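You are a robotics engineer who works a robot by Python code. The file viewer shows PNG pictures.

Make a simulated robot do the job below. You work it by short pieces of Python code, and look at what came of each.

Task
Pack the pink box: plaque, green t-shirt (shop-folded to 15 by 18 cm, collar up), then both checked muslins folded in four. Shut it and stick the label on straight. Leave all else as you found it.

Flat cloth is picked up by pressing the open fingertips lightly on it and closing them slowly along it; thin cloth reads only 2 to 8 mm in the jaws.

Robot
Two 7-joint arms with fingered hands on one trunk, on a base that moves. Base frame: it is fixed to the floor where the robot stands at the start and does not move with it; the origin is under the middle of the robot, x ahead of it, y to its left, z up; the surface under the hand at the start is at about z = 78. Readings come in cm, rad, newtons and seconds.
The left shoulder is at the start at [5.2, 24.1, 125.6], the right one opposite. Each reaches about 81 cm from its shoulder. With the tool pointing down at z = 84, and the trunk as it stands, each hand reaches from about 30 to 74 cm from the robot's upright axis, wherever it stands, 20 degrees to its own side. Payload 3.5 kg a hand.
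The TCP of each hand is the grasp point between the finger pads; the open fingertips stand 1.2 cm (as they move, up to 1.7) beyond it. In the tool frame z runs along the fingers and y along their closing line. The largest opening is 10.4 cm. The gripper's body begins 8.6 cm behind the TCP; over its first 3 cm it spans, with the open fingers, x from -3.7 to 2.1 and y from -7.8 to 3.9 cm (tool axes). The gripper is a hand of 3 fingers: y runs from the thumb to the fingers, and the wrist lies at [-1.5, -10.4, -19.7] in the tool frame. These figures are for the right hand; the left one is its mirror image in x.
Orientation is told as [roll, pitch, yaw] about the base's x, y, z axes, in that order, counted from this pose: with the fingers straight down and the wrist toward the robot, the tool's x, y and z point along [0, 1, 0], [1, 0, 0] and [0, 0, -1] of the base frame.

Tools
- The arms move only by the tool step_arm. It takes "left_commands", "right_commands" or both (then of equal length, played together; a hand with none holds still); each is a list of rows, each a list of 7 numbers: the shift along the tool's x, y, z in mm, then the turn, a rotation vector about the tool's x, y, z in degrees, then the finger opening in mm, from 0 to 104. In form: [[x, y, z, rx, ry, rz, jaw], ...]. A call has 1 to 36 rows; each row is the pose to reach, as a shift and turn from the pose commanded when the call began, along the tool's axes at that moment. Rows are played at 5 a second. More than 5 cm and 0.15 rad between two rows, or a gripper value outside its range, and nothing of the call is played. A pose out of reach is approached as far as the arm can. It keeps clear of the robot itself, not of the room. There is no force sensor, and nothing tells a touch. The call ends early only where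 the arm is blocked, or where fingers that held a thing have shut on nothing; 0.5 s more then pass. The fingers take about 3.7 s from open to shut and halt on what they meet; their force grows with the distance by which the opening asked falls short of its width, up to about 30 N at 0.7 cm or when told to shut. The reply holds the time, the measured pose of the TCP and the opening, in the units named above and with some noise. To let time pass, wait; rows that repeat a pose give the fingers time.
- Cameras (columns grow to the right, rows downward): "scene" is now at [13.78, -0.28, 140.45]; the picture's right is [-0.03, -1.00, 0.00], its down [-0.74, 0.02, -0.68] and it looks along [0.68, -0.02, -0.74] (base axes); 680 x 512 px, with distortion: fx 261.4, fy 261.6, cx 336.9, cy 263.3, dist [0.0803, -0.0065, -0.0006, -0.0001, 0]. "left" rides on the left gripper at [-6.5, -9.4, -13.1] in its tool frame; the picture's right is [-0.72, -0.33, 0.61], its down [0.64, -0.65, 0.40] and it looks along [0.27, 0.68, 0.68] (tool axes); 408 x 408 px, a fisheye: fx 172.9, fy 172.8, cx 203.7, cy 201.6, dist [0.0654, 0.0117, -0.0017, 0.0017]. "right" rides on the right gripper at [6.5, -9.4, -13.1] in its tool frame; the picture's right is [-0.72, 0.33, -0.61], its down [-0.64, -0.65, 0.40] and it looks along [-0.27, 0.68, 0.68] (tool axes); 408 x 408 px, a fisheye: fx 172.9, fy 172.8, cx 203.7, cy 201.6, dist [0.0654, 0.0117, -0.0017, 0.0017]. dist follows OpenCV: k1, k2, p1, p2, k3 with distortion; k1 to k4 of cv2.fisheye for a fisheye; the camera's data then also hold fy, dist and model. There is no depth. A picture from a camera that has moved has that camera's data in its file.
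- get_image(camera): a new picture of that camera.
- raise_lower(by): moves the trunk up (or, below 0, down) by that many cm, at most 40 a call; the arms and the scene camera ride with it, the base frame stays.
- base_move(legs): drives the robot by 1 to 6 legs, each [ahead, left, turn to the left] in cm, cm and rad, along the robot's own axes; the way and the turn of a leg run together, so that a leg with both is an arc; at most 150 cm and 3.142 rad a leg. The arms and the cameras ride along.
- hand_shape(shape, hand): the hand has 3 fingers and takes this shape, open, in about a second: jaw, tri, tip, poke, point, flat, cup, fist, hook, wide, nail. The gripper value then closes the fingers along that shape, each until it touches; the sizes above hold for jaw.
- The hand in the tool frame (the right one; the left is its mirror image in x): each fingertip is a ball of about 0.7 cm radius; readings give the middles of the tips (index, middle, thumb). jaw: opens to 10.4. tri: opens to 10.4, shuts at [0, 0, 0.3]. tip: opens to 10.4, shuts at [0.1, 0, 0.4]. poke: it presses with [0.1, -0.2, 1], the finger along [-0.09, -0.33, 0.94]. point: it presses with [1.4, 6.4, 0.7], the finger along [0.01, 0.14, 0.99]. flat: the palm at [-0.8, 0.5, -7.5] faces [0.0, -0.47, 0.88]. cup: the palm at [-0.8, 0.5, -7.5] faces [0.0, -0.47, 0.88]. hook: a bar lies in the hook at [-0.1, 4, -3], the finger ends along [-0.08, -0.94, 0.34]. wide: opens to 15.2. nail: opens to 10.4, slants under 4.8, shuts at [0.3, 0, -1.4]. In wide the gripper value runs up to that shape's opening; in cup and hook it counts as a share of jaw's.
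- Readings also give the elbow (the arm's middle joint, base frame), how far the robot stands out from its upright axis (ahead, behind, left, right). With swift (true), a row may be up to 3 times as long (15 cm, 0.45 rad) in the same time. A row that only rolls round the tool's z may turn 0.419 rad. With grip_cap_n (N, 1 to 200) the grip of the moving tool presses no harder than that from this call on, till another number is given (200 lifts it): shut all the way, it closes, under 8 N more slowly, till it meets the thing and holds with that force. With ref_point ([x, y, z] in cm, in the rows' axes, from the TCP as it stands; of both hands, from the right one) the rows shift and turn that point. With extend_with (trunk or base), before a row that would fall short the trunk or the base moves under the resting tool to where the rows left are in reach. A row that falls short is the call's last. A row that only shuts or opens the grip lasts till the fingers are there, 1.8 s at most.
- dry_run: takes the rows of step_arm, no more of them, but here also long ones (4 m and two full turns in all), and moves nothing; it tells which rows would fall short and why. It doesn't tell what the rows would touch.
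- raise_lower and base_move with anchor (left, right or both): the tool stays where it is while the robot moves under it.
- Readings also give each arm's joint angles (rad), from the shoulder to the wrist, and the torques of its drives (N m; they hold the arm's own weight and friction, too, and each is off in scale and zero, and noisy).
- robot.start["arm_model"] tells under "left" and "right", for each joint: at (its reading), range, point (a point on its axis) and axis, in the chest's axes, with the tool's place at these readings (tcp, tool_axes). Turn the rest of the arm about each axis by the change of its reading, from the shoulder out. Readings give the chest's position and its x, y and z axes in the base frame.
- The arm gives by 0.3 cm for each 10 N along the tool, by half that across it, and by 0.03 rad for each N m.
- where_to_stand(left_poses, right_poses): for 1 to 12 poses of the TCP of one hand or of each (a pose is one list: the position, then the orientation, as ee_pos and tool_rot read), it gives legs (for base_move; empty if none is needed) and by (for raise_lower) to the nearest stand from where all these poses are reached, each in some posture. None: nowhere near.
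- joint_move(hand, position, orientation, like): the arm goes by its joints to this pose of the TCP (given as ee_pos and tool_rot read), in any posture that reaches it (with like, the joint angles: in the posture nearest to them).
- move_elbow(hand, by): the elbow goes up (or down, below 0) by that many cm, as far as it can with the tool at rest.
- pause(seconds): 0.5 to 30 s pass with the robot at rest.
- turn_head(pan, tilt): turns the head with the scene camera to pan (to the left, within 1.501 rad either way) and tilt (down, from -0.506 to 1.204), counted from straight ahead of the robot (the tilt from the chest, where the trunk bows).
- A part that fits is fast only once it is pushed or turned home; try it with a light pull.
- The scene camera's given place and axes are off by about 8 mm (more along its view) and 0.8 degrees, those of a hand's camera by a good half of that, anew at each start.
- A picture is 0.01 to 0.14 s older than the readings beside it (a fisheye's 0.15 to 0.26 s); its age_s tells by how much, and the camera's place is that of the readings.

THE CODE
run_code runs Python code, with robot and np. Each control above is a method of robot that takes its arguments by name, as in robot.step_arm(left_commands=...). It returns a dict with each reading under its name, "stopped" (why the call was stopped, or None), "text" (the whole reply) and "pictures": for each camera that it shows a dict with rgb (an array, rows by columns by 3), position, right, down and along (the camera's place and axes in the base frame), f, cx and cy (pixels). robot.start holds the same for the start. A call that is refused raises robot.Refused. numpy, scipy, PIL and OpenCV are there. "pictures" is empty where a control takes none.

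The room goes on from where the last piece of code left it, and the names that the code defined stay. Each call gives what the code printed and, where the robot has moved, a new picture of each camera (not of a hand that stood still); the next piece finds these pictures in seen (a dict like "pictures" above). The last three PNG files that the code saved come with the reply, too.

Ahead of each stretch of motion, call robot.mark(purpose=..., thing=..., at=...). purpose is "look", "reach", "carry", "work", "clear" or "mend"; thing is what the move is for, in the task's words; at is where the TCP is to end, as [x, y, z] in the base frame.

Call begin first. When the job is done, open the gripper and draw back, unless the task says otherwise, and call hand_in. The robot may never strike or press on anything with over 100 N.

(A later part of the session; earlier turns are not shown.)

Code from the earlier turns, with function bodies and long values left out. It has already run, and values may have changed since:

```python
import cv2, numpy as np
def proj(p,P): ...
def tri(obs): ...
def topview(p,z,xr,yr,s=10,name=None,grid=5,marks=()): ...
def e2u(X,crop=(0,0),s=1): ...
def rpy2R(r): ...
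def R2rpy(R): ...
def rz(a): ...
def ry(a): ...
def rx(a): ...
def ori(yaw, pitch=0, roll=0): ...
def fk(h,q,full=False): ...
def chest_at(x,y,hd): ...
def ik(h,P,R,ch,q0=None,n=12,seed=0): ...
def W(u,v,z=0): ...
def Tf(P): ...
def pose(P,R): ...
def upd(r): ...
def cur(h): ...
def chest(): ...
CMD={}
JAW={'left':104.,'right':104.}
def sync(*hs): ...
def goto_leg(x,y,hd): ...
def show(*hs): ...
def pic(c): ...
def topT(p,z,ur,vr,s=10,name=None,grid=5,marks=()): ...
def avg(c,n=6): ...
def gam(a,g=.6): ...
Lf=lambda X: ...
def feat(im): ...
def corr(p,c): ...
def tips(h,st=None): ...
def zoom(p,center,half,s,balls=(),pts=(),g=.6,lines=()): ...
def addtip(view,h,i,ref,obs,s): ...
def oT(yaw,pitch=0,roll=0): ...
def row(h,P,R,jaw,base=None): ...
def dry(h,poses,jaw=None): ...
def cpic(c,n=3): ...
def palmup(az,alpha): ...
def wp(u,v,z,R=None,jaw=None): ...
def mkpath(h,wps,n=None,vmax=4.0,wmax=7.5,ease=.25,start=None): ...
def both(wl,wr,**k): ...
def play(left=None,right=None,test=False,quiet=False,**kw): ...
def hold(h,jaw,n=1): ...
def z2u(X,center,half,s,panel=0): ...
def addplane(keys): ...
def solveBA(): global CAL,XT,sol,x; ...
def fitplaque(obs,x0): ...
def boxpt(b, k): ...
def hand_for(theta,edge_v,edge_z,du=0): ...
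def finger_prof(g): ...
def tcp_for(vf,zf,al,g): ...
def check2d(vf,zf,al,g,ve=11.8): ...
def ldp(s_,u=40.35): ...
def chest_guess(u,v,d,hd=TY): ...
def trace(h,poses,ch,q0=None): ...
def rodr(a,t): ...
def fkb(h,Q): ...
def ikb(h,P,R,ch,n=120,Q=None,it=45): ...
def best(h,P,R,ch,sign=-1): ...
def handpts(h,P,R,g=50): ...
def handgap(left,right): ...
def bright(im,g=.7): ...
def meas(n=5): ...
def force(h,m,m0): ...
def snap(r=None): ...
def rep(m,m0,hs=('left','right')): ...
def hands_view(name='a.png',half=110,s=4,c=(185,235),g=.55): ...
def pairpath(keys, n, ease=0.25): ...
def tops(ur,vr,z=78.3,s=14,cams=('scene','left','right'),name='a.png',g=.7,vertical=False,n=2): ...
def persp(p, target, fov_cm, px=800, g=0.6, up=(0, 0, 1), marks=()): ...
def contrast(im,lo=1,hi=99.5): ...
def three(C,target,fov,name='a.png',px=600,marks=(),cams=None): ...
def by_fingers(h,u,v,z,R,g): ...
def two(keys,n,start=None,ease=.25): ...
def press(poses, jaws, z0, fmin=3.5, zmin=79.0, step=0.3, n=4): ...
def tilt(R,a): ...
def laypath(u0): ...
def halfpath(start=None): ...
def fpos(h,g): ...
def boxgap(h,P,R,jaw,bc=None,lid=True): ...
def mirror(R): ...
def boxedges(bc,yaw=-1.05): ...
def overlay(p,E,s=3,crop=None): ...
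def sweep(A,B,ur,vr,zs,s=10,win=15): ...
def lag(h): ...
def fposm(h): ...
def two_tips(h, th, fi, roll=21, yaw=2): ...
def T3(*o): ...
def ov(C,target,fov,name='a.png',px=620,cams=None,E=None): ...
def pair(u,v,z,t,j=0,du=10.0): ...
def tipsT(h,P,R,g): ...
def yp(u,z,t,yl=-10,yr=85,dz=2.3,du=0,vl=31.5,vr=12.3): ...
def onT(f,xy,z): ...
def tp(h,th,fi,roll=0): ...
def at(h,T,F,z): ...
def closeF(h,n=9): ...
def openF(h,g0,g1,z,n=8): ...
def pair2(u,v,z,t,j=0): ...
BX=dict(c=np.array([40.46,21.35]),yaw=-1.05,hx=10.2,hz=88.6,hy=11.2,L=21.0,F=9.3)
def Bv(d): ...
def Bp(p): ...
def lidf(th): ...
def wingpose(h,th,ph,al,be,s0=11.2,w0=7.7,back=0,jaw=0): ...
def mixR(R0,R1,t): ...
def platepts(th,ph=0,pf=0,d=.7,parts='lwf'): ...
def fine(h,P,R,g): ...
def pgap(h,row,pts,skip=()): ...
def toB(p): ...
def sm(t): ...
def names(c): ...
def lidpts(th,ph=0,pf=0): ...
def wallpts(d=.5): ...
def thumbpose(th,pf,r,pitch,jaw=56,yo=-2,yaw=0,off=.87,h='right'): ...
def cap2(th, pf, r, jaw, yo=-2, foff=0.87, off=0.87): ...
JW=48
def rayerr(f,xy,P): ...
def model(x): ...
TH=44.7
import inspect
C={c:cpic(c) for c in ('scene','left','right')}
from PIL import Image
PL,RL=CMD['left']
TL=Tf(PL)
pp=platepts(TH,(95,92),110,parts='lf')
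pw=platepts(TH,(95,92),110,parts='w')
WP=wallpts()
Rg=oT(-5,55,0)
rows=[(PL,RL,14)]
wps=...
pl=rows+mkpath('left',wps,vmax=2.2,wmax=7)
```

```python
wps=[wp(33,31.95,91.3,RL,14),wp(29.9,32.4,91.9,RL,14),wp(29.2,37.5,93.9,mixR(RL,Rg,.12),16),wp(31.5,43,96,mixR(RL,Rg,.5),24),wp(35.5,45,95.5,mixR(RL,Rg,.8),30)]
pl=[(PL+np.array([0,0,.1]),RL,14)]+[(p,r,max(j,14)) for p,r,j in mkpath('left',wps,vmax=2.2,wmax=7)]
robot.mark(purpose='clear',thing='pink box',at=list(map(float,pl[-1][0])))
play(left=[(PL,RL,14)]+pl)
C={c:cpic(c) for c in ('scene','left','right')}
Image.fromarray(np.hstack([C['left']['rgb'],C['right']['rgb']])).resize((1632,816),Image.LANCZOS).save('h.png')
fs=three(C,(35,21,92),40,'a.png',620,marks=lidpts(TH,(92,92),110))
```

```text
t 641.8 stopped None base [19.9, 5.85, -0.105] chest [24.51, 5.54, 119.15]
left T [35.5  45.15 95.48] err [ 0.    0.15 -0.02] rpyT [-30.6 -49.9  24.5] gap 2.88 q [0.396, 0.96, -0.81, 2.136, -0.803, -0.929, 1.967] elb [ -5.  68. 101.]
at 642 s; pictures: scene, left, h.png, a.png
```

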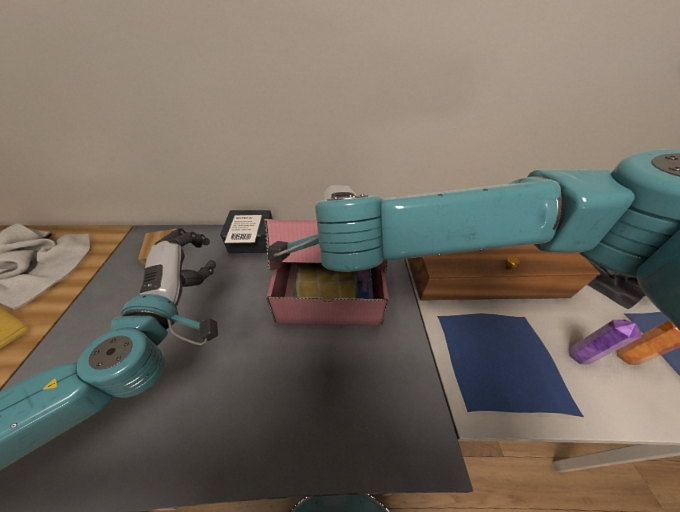

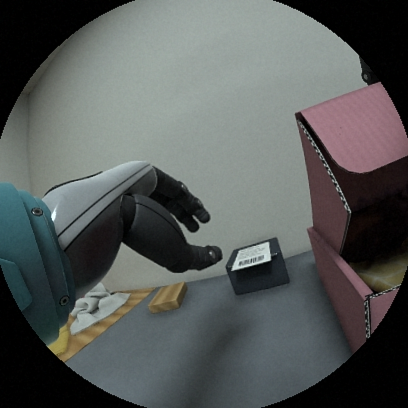

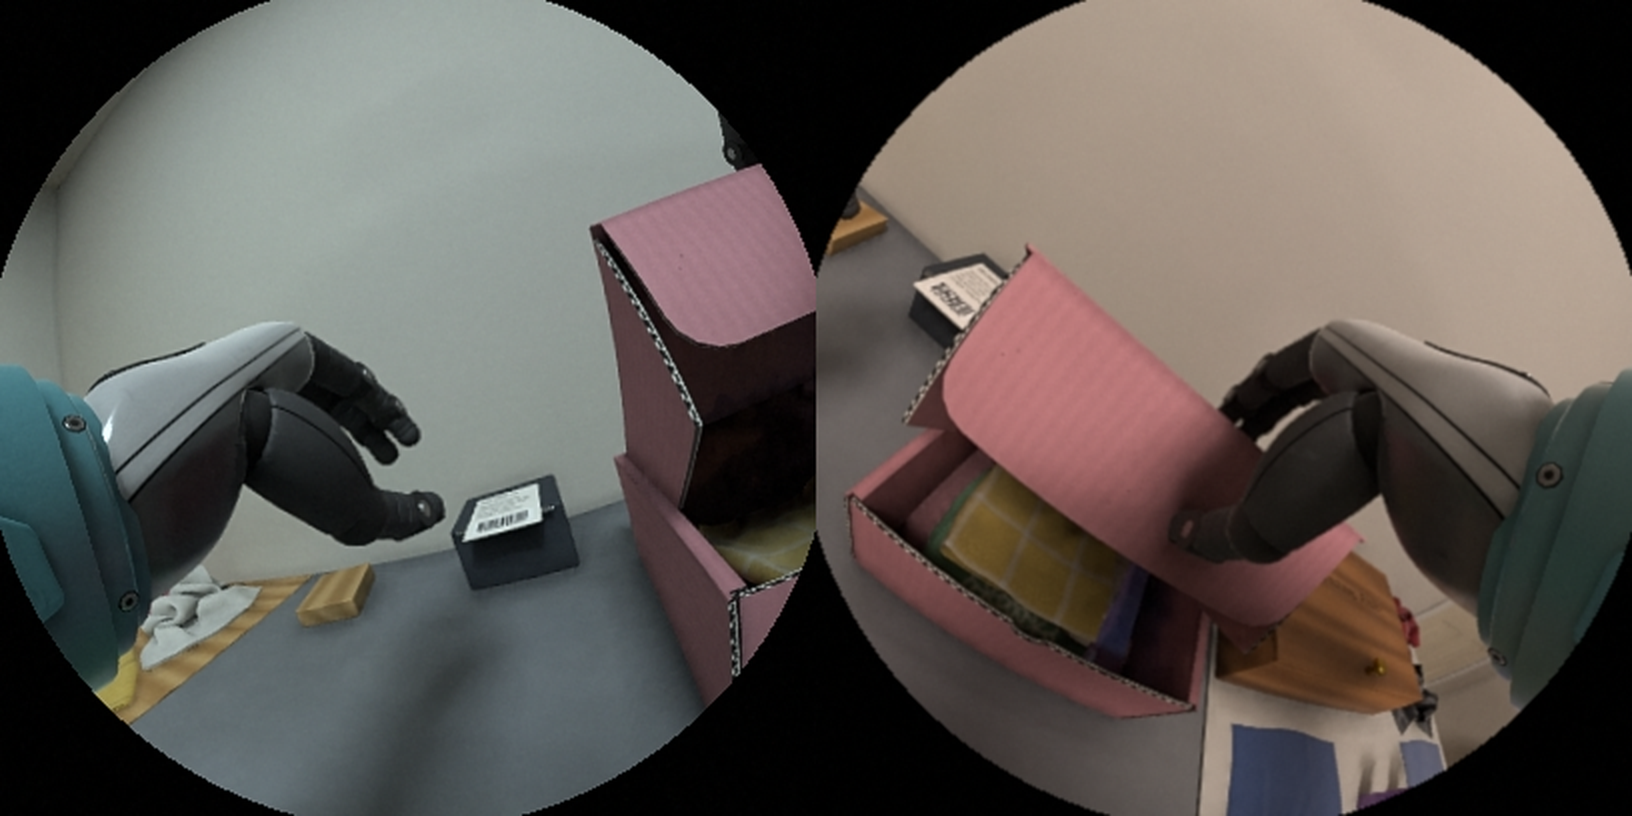

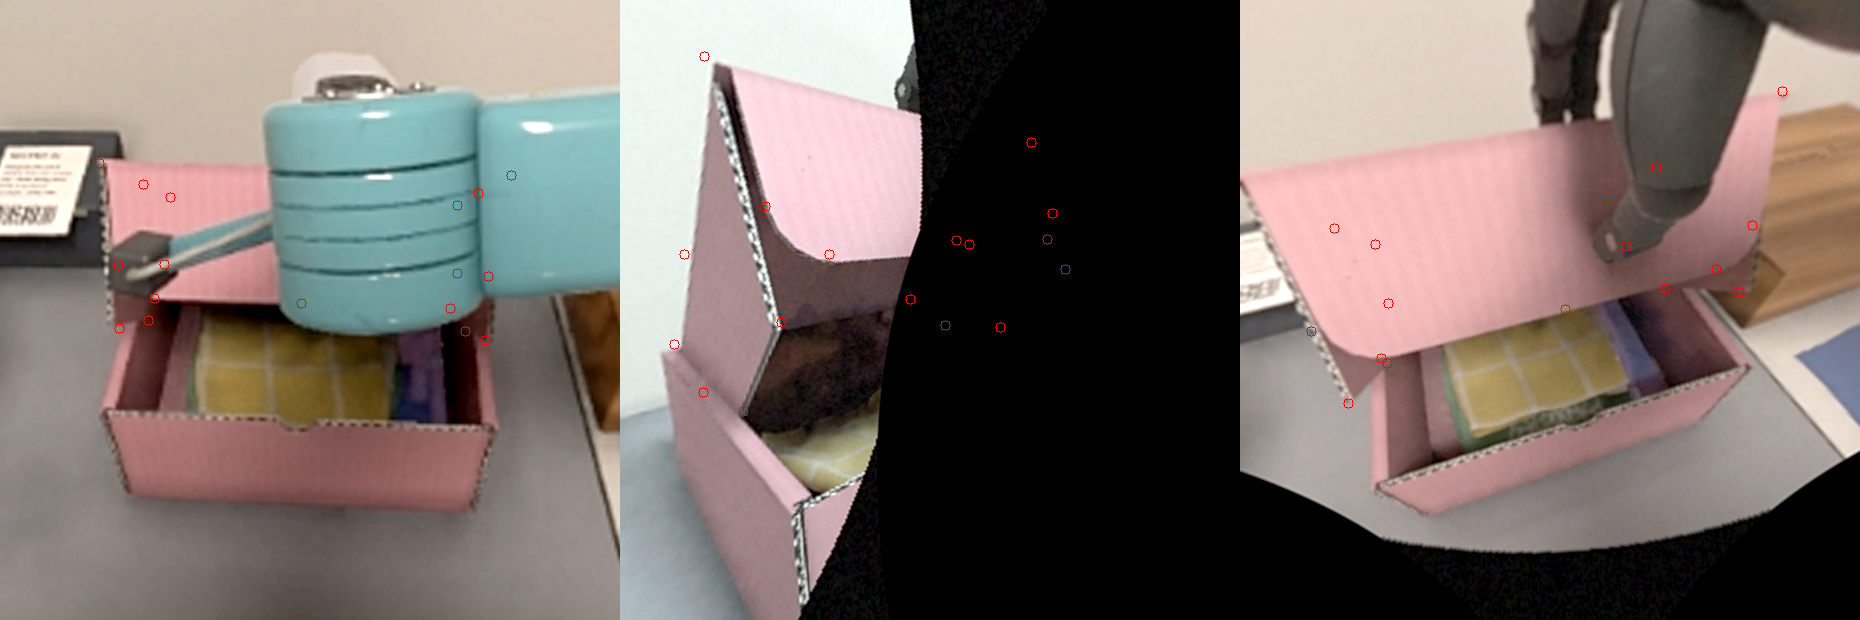

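```python
def tipxy(th,pf):
    H,s,n=lidf(th); p=np.radians(pf); return (H+s*BX['L']+(s*np.cos(p)+n*np.sin(p))*BX['F']).round(2)
ths=np.r_[45.5,47,49.5,52.5,55.5,58.5,61.5,63.8,65.3,66]
arc=[]
for th in ths:
    pf=np.interp(th,[45,66],[114,111]); arc.append(thumbpose(th,pf,4.85,cap2(th,pf,4.85,48),jaw=48))
for th,r in zip(ths,arc):
    print(th,Tf(r[0]).round(1),round(cap2(th,112,4.85,48),1),[toB(t) for t in tipsT('right',*r)],tipxy(th,107),np.round(best('right',r[0],r[1],chest())[0],2))
for th in (70,74):
    r=thumbpose(th,111,4.85,cap2(th,111,4.85,48),jaw=48); print(th,Tf(r[0]).round(1),[toB(t) for t in tipsT('right',*r)],tipxy(th,107),np.round(best('right',r[0],r[1],chest())[0],2),pgap('right',r,WP))
print(handgap([(CMD['left'][0],CMD['left'][1],30)],arc))
play(right=arc,test=True)
print([toB(Tf(t)) for t in tips('right')])
```

```text
45.5 [ 34.9  19.3 100.4] 22.1 [array([ -1.06,  -1.4 , 101.19]), array([ -1.06,  -3.1 , 101.19]), array([-6.87, -2.  , 99.03])] [-8.05  0.   96.24] 0.48
47.0 [ 34.6  19.4 100.1] 23.6 [array([ -1.4,  -1.4, 100.9]), array([ -1.4,  -3.1, 100.9]), array([-7.15, -2.  , 98.58])] [-8.24  0.   95.75] 0.48
49.5 [34.1 19.4 99.4] 26.1 [array([ -1.96,  -1.4 , 100.4 ]), array([ -1.96,  -3.1 , 100.4 ]), array([-7.59, -2.  , 97.82])] [-8.53  0.   94.93] 0.48
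52.5 [33.5 19.4 98.6] 29.1 [array([-2.59, -1.4 , 99.77]), array([-2.6 , -3.1 , 99.77]), array([-8.08, -2.  , 96.88])] [-8.83  0.   93.93] 0.43
55.5 [33.  19.5 97.8] 32.1 [array([-3.2 , -1.4 , 99.11]), array([-3.2 , -3.1 , 99.11]), array([-8.52, -2.  , 95.92])] [-9.08  0.   92.92] 0.41
58.5 [32.5 19.5 97. ] 35.1 [array([-3.77, -1.4 , 98.41]), array([-3.77, -3.1 , 98.41]), array([-8.91, -2.  , 94.93])] [-9.27  0.   91.89] 0.39
61.5 [32.1 19.5 96.1] 38.1 [array([-4.3 , -1.4 , 97.68]), array([-4.31, -3.1 , 97.68]), array([-9.24, -2.  , 93.92])] [-9.41  0.   90.86] 0.44
63.8 [31.7 19.5 95.4] 40.4 [array([-4.7, -1.4, 97.1]), array([-4.69, -3.1 , 97.1 ]), array([-9.46, -2.  , 93.14])] [-9.48  0.   90.06] 0.46
65.3 [31.5 19.5 94.9] 41.9 [array([-4.94, -1.41, 96.71]), array([-4.93, -3.1 , 96.71]), array([-9.59, -2.  , 92.62])] [-9.51  0.   89.54] 0.46
66.0 [31.5 19.6 94.7] 42.6 [array([-5.04, -1.4 , 96.53]), array([-5.03, -3.1 , 96.53]), array([-9.64, -2.  , 92.38])] [-9.52  0.   89.3 ] 0.44
70 [31.1 19.6 93.4] [array([-5.55, -1.4 , 95.44]), array([-5.55, -3.1 , 95.44]), array([-9.85, -2.  , 90.97])] [-9.51  0.   87.91] 0.47 (2.0, 10)
74 [30.8 19.6 92.1] [array([-5.98, -1.4 , 94.31]), array([-5.98, -3.1 , 94.31]), array([-9.96, -2.  , 89.55])] [-9.41  0.   86.52] 0.45 (0.6, 10)
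[12.4 11.8 10.9  9.9  9.   8.4  7.9  7.8  7.7  7.7]
10 rows: every row is in reach
[array([ -1.01,  -1.38, 101.54]), array([ -0.93,  -3.08, 101.51]), array([-6.89, -1.94, 99.27])]
at 642 s; pictures: scene
```

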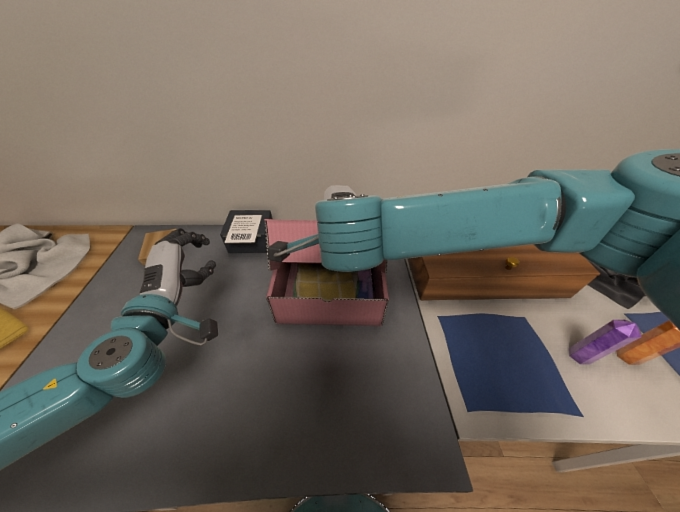

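```python
robot.mark(purpose='work',thing='pink box',at=list(map(float,arc[-1][0])))
play(right=arc)
TH=65.5
C={c:cpic(c) for c in ('scene','left','right')}
Image.fromarray(np.hstack([C['left']['rgb'],C['right']['rgb']])).resize((1632,816),Image.LANCZOS).save('h.png')
fs=three(C,(31,24,90),44,'a.png',620,marks=lidpts(TH,(92,92),108))
print([toB(Tf(t)) for t in tips('right')])
```

```text
t 644.2 stopped None base [19.9, 5.85, -0.105] chest [24.55, 5.54, 119.05]
right T [31.41 19.54 94.78] err [-0.06 -0.01  0.07] rpyT [ -0.1 -42.9  -3.4] gap 4.85 q [1.508, 0.178, -1.984, 2.009, -0.08, -1.904, 1.965] elb [ 17.  -6. 111.]
[array([-5.15, -1.42, 96.62]), array([-5.08, -3.12, 96.63]), array([-9.8 , -1.97, 92.36])]
at 644 s; pictures: scene, right, h.png, a.png
```

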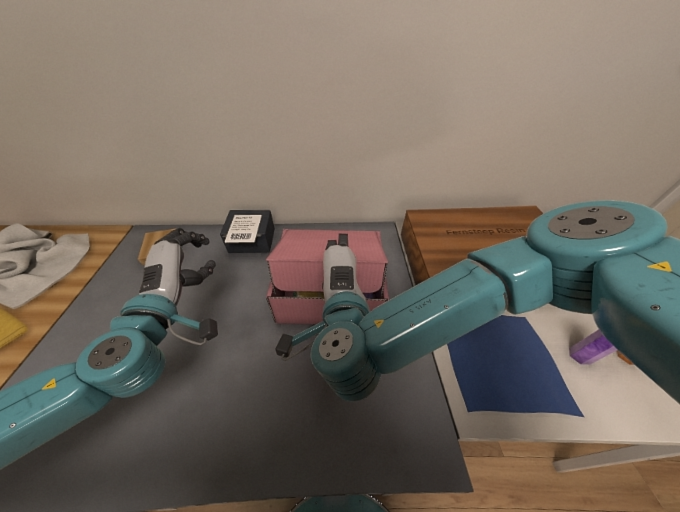

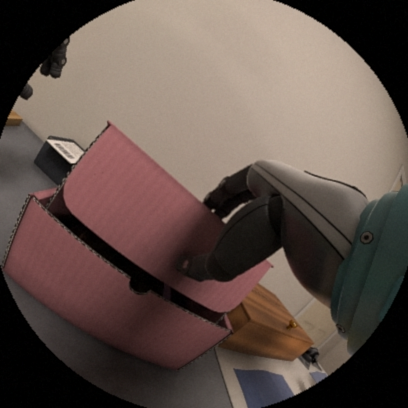

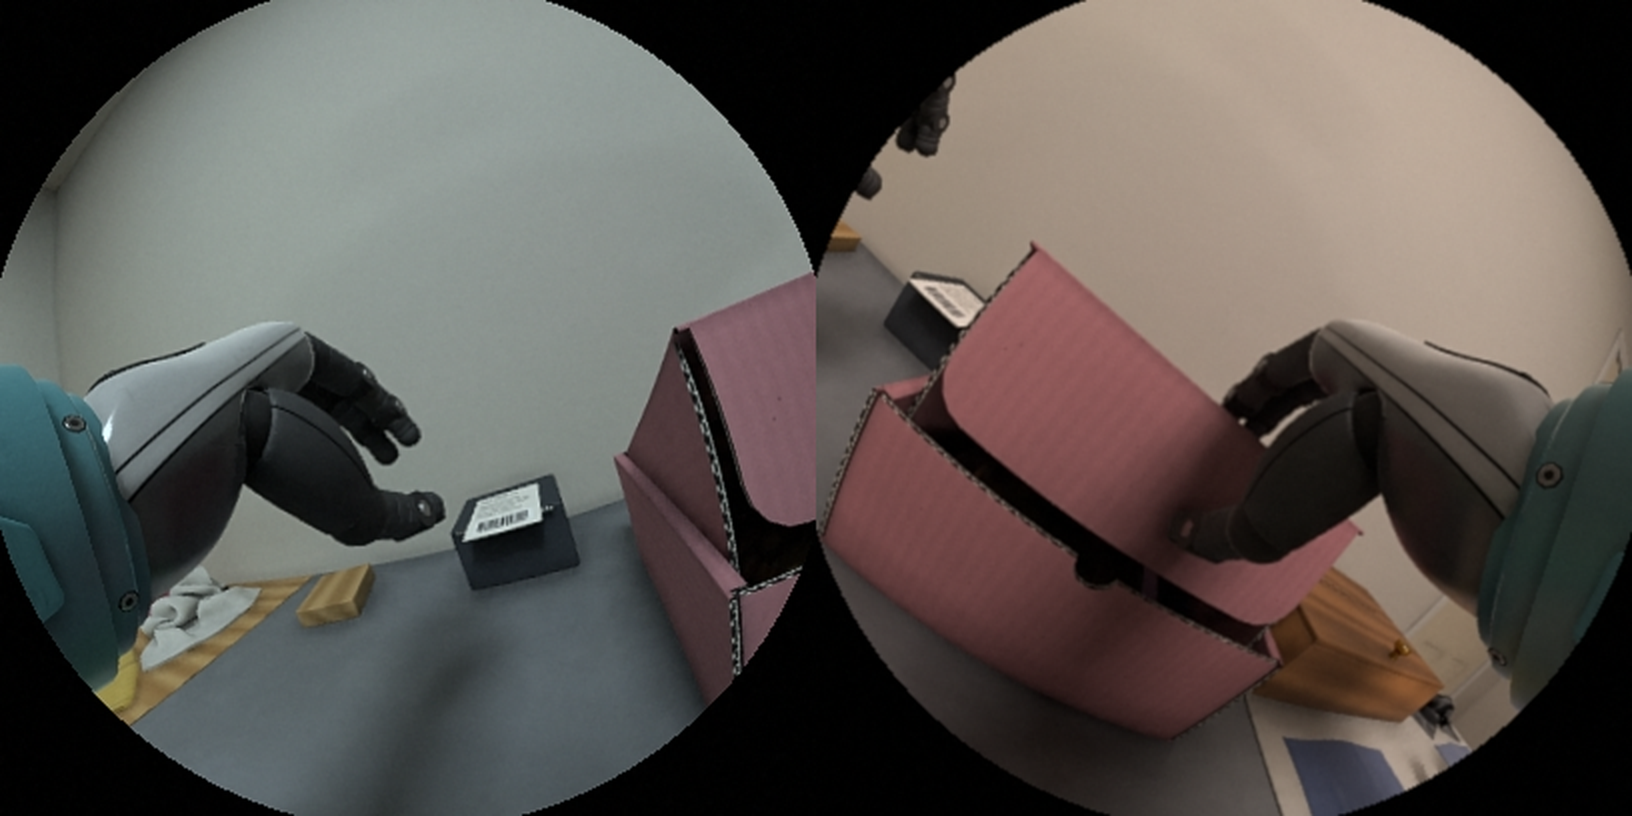

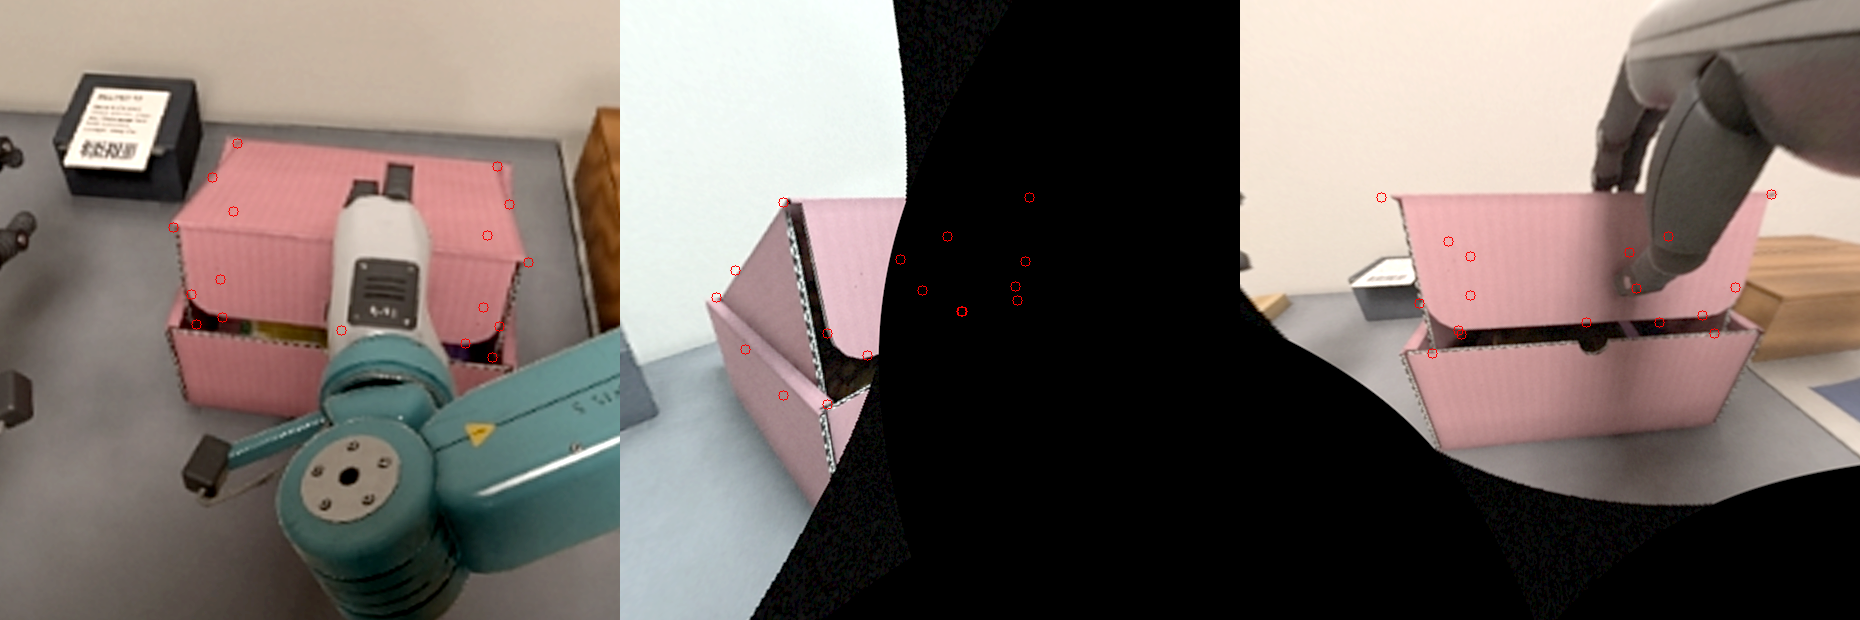

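```python
ths=np.r_[66.8,68.3,70,72,73.6,74.6,75]
arc=[]
for th in ths:
    pf=np.interp(th,[66,71,75],[111,111,109]); r_=np.interp(th,[66,75],[4.85,4.45]); arc.append(thumbpose(th,pf,r_,cap2(th,pf,r_,48),jaw=48))
    print(th,Tf(arc[-1][0]).round(1),round(cap2(th,pf,r_,48),1),[toB(t) for t in tipsT('right',*arc[-1])],pgap('right',arc[-1],WP))
play(right=arc,test=True)
robot.mark(purpose='work',thing='pink box',at=list(map(float,arc[-1][0])))
play(right=arc)
TH=74.5
C={c:cpic(c) for c in ('scene','left','right')}
Image.fromarray(np.hstack([C['left']['rgb'],C['right']['rgb']])).resize((1632,816),Image.LANCZOS).save('h.png')
fs=three(C,(31,24,90),44,'a.png',620,marks=lidpts(TH,(92,92),106))
print([toB(Tf(t)) for t in tips('right')])
```

```text
66.8 [31.4 19.6 94.5] 43.1 [array([-5.1 , -1.4 , 96.29]), array([-5.1 , -3.1 , 96.29]), array([-9.69, -2.  , 92.13])] (3.2, 10)
68.3 [31.3 19.6 94. ] 43.2 [array([-5.19, -1.4 , 95.84]), array([-5.19, -3.1 , 95.84]), array([-9.77, -2.  , 91.67])] (2.7, 10)
70.0 [31.2 19.6 93.5] 43.5 [array([-5.29, -1.4 , 95.34]), array([-5.29, -3.1 , 95.34]), array([-9.85, -2.  , 91.14])] (2.2, 10)
72.0 [31.1 19.6 92.9] 44.0 [array([-5.44, -1.39, 94.77]), array([-5.44, -3.1 , 94.77]), array([-9.97, -2.  , 90.53])] (1.5, 10)
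73.6 [31.  19.6 92.4] 44.6 [array([-5.6 , -1.4 , 94.32]), array([-5.6 , -3.1 , 94.32]), array([-10.08,  -2.  ,  90.04])] (1.0, 10)
74.6 [30.9 19.6 92.1] 44.9 [array([-5.68, -1.4 , 94.04]), array([-5.68, -3.1 , 94.04]), array([-10.14,  -2.  ,  89.73])] (0.7, 10)
75.0 [30.9 19.6 92. ] 45.1 [array([-5.72, -1.4 , 93.92]), array([-5.72, -3.1 , 93.92]), array([-10.17,  -2.  ,  89.61])] (0.6, 10)
7 rows: every row is in reach
t 646.0 stopped None base [19.9, 5.85, -0.105] chest [24.51, 5.53, 119.12]
right T [30.77 19.58 92.12] err [-0.08 -0.01  0.11] rpyT [ -0.  -44.9  -3.5] gap 4.9 q [1.311, 0.208, -1.918, 1.953, -0.309, -1.885, 1.854] elb [ 15.  -7. 106.]
[array([-5.78, -1.43, 94.1 ]), array([-5.68, -3.11, 94.  ]), array([-10.45,  -1.96,  89.6 ])]
at 646 s; pictures: scene, right, h.png, a.png
```

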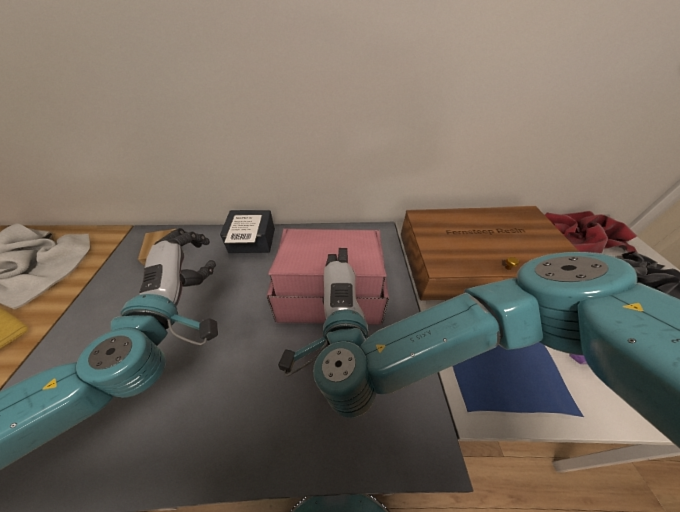

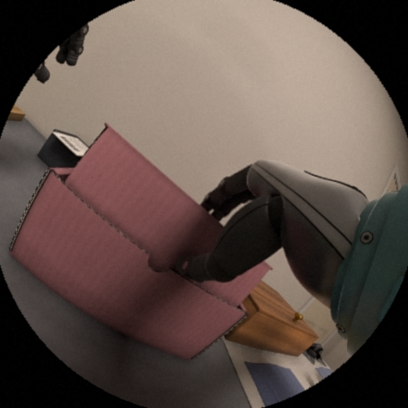

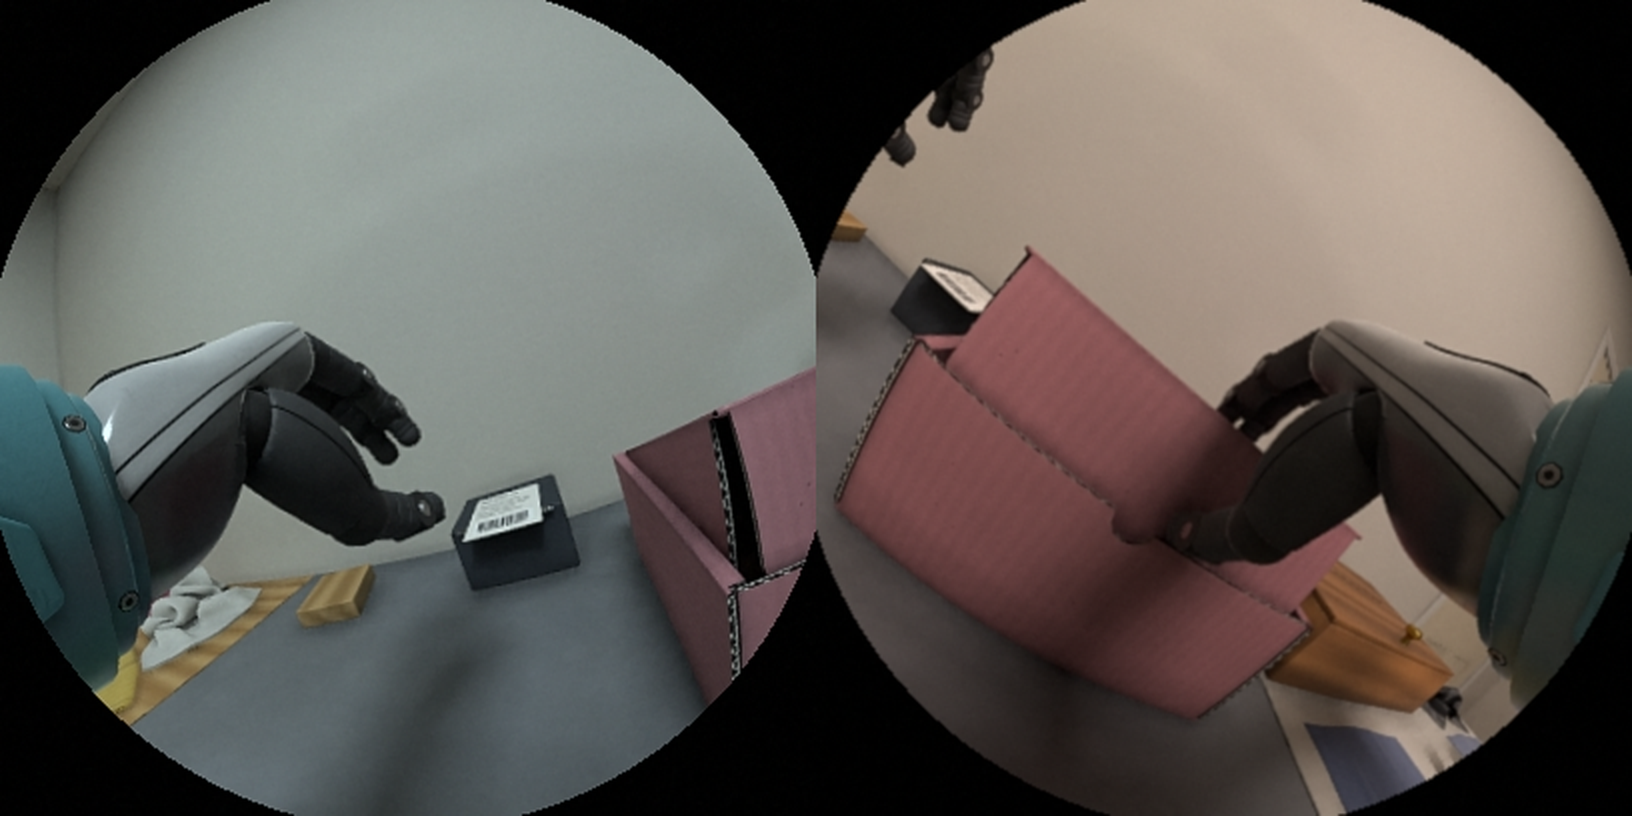

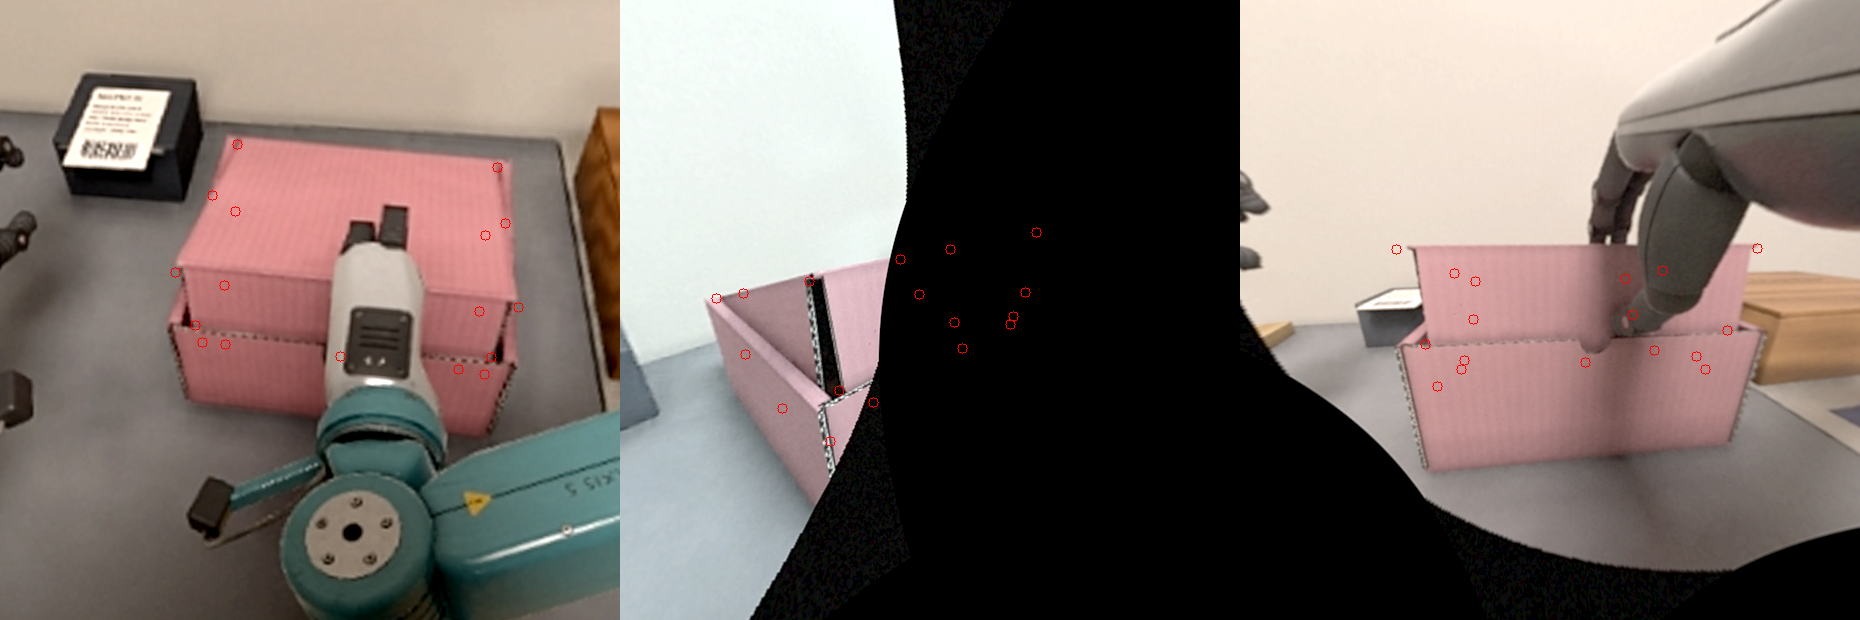

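```python
def fingerpose(th,a,pitch,jaw,yo=-2,off=.87):
    H,s,n=lidf(th); F=Bp(H+s*a-n*off+np.array([0,yo,0])); R=oT(BX['yaw'],pitch,0)
    return (F-R@np.array([0,jaw/20+.7,.4]),R,jaw)
H_,s_,n_=lidf(75); a0=(np.array([-5.72,0,93.92])-H_)@s_; print(a0,-(np.array([-5.72,0,93.92])-H_)@n_)
seq=[(75.1,43.5,51),(75.3,41,55),(75.8,38,59),(77,35,60),(79,32,60),(81.5,29.5,60),(84,27.5,60),(85.8,26.5,60),(86.5,26,60)]
arc=[fingerpose(th,a0,p,j,off=.72) for th,p,j in seq]
for q,r in zip(seq,arc): print(q,Tf(r[0]).round(1),[toB(t) for t in tipsT('right',*r)],pgap('right',r,WP))
play(right=arc,test=True)
robot.mark(purpose='work',thing='pink box',at=list(map(float,arc[-1][0])))
play(right=arc,grip_cap_n=15)
TH=86
C={c:cpic(c) for c in ('scene','left','right')}
Image.fromarray(np.hstack([C['left']['rgb'],C['right']['rgb']])).resize((1632,816),Image.LANCZOS).save('h.png')
fs=three(C,(33,24,88),44,'a.png',620,marks=lidpts(TH,(92,92),95))
print([toB(Tf(t)) for t in tips('right')])
```

```text
16.92175973521494 0.8699698061763012
(75.1, 43.5, 51) [30.6 19.6 91.8] [array([-5.77, -1.4 , 93.75]), array([-5.77, -3.1 , 93.75]), array([-10.55,  -2.  ,  89.35])] (0.3, 10)
(75.3, 41, 55) [30.4 19.6 91.7] [array([-5.79, -1.4 , 93.69]), array([-5.79, -3.1 , 93.69]), array([-11.06,  -2.  ,  89.24])] (0.3, 10)
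(75.8, 38, 59) [30.1 19.6 91.6] [array([-5.83, -1.4 , 93.55]), array([-5.83, -3.1 , 93.55]), array([-11.64,  -2.  ,  89.13])] (0.6, 10)
(77, 35, 60) [29.9 19.6 91.4] [array([-5.93, -1.4 , 93.21]), array([-5.93, -3.1 , 93.21]), array([-12.04,  -2.  ,  89.05])] (0.9, 10)
(79, 32, 60) [29.6 19.7 91. ] [array([-6.08, -1.4 , 92.64]), array([-6.08, -3.1 , 92.64]), array([-12.4,  -2. ,  88.8])] (1.1, 10)
(81.5, 29.5, 60) [29.4 19.7 90.4] [array([-6.23, -1.4 , 91.91]), array([-6.23, -3.1 , 91.91]), array([-12.72,  -2.  ,  88.36])] (1.4, 10)
(84, 27.5, 60) [29.2 19.7 89.8] [array([-6.36, -1.4 , 91.18]), array([-6.36, -3.1 , 91.18]), array([-12.96,  -2.  ,  87.86])] (1.7, 10)
(85.8, 26.5, 60) [29.1 19.7 89.4] [array([-6.43, -1.4 , 90.66]), array([-6.43, -3.1 , 90.66]), array([-13.09,  -2.  ,  87.45])] (1.8, 10)
(86.5, 26, 60) [29.1 19.7 89.2] [array([-6.45, -1.4 , 90.45]), array([-6.45, -3.1 , 90.45]), array([-13.14,  -2.  ,  87.3 ])] (1.8, 10)
9 rows: every row is in reach
t 648.6 stopped None base [19.9, 5.85, -0.105] chest [24.54, 5.55, 119.16]
right T [29.15 19.7  89.28] err [0.04 0.   0.09] rpyT [ -0.3 -26.1  -3.2] gap 6.04 q [1.248, 0.258, -1.721, 1.991, -0.023, -1.784, 1.731] elb [ 14.  -8. 105.]
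[array([-6.54, -1.4 , 90.52]), array([-6.45, -3.1 , 90.42]), array([-13.2 ,  -2.04,  87.36])]
at 649 s; pictures: scene, right, h.png, a.png
```

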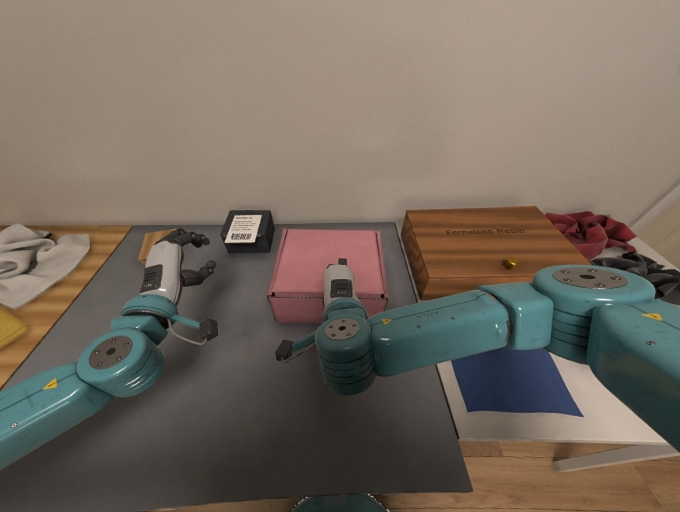

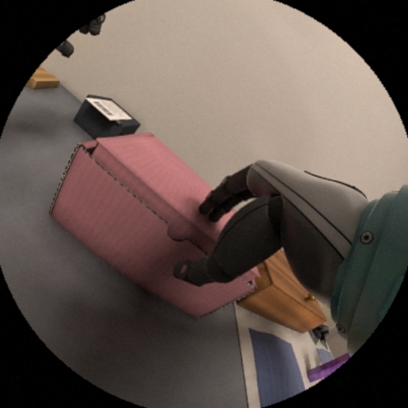

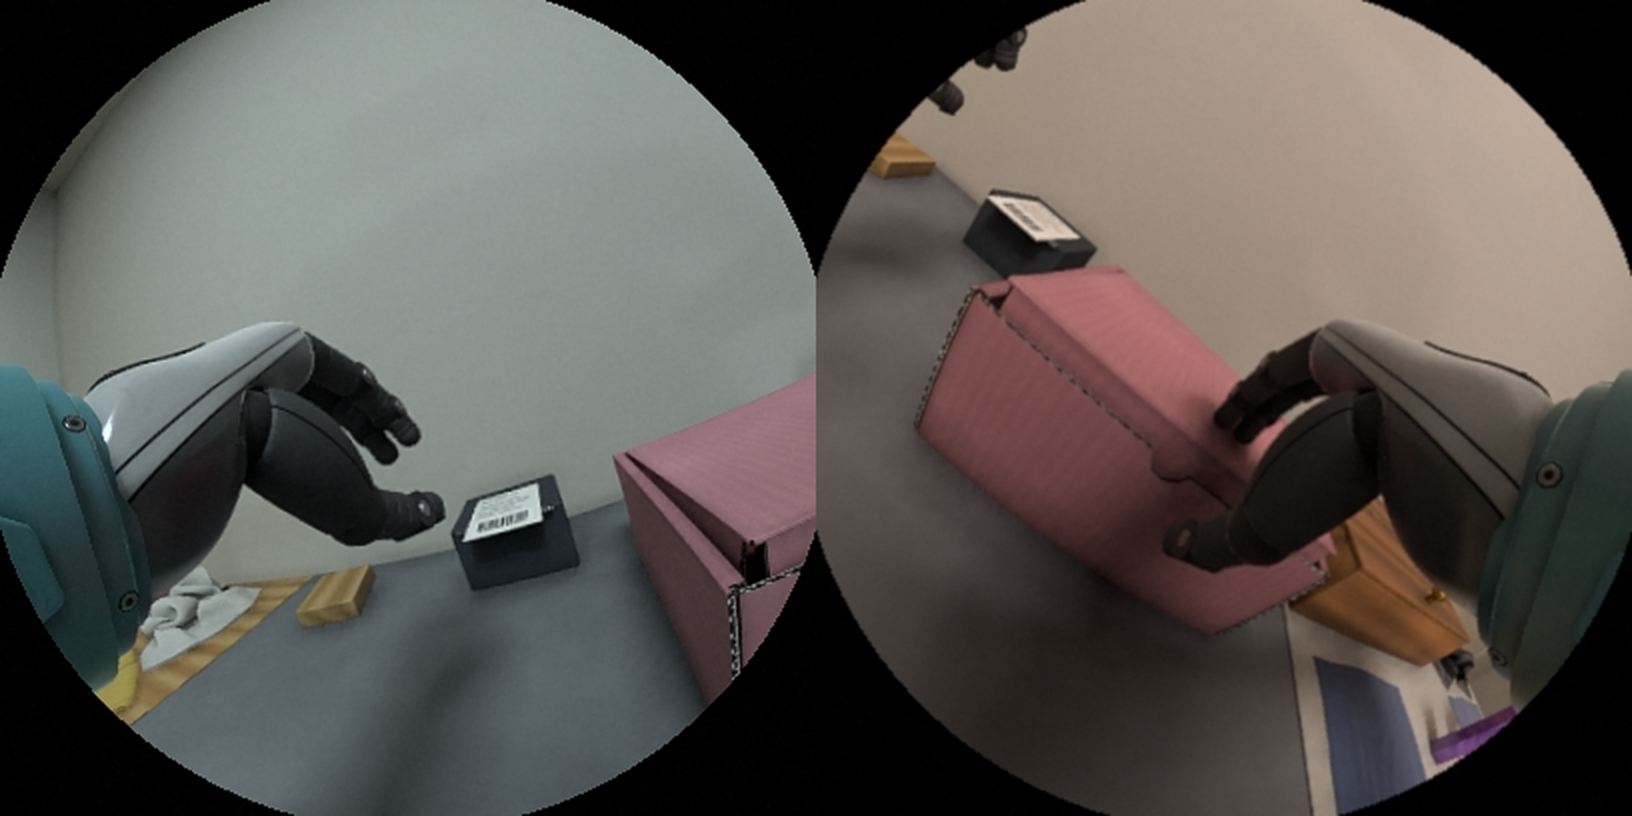

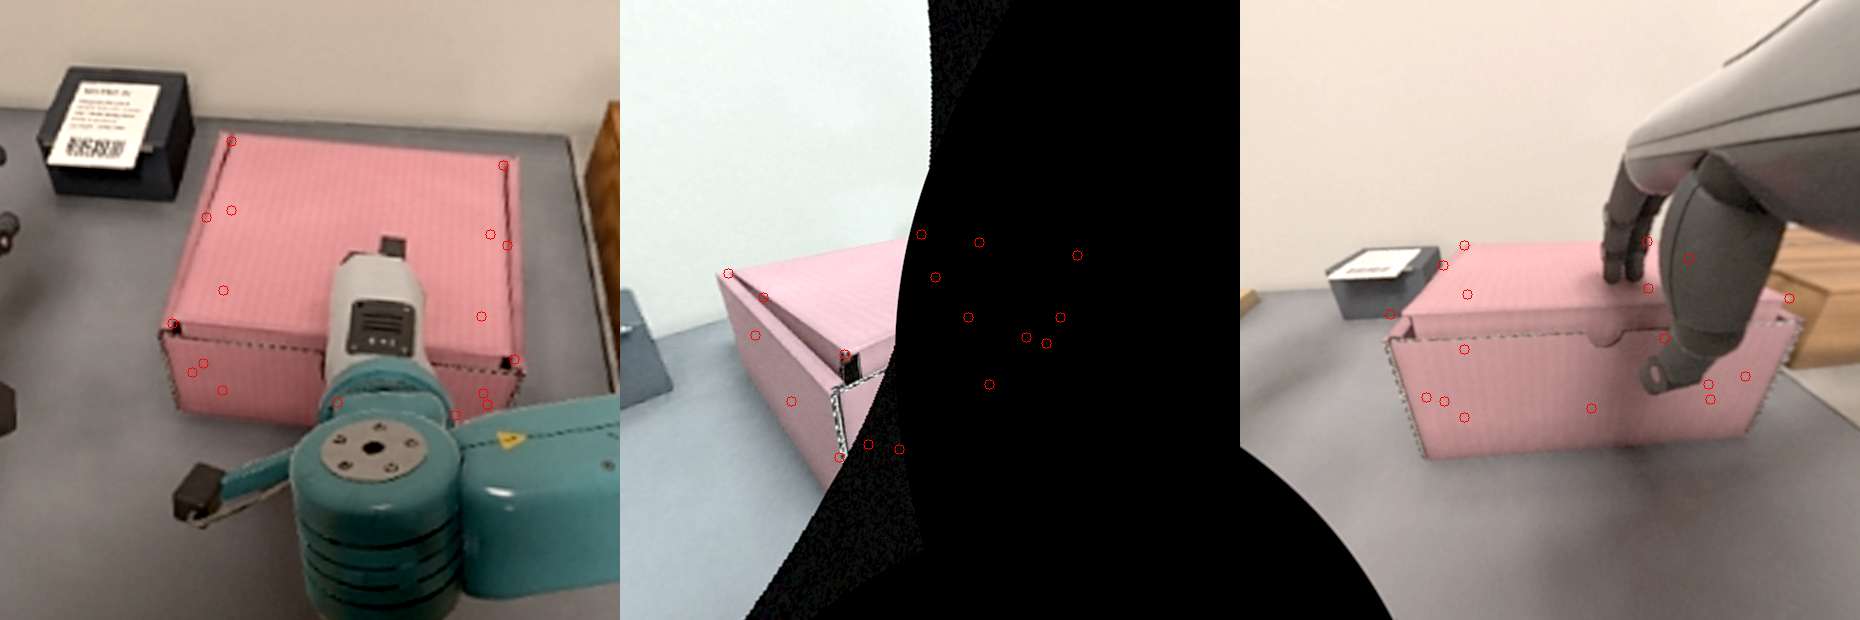

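```python
P0,Rr=CMD['right']; P0=P0.copy()
robot.mark(purpose='work',thing='pink box',at=list(map(float,P0-[0,0,1.7])))
play(right=[(P0-np.array([0,0,d]),Rr,60) for d in (.3,.7,1.1,1.35)])
print(lag('right'),[toB(Tf(t)) for t in tips('right')])
if lag('right')<.25:
    play(right=[(P0-np.array([0,0,d]),Rr,60) for d in (1.55,1.7)])
    print(lag('right'),[toB(Tf(t)) for t in tips('right')])
TH=90
C={c:cpic(c) for c in ('scene','left','right')}
Image.fromarray(np.hstack([C['left']['rgb'],C['right']['rgb']])).resize((1632,816),Image.LANCZOS).save('h.png')
fs=three(C,(33,24,88),44,'a.png',620)
```

```text
t 650.0 stopped None base [19.9, 5.85, -0.105] chest [24.54, 5.53, 119.12]
right T [29.11 19.6  87.88] err [ 0.01 -0.09  0.04] rpyT [ -0.3 -26.1  -3.3] gap 6.08 q [1.239, 0.255, -1.752, 1.965, -0.038, -1.765, 1.761] elb [ 14.  -8. 105.]
0.04074985154156252 [array([-6.44, -1.59, 89.07]), array([-6.45, -3.22, 89.2 ]), array([-13.22,  -2.13,  85.96])]
t 651.1 stopped None base [19.9, 5.85, -0.105] chest [24.54, 5.54, 119.12]
right T [29.16 19.64 87.61] err [ 0.06 -0.06  0.12] rpyT [ -0.3 -26.1  -3.3] gap 6.03 q [1.234, 0.253, -1.756, 1.958, -0.044, -1.758, 1.763] elb [ 14.  -8. 105.]
0.12074985154157503 [array([-6.39, -1.55, 88.8 ]), array([-6.49, -3.24, 88.82]), array([-13.18,  -2.09,  85.69])]
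at 651 s; pictures: scene, right, h.png, a.png
```

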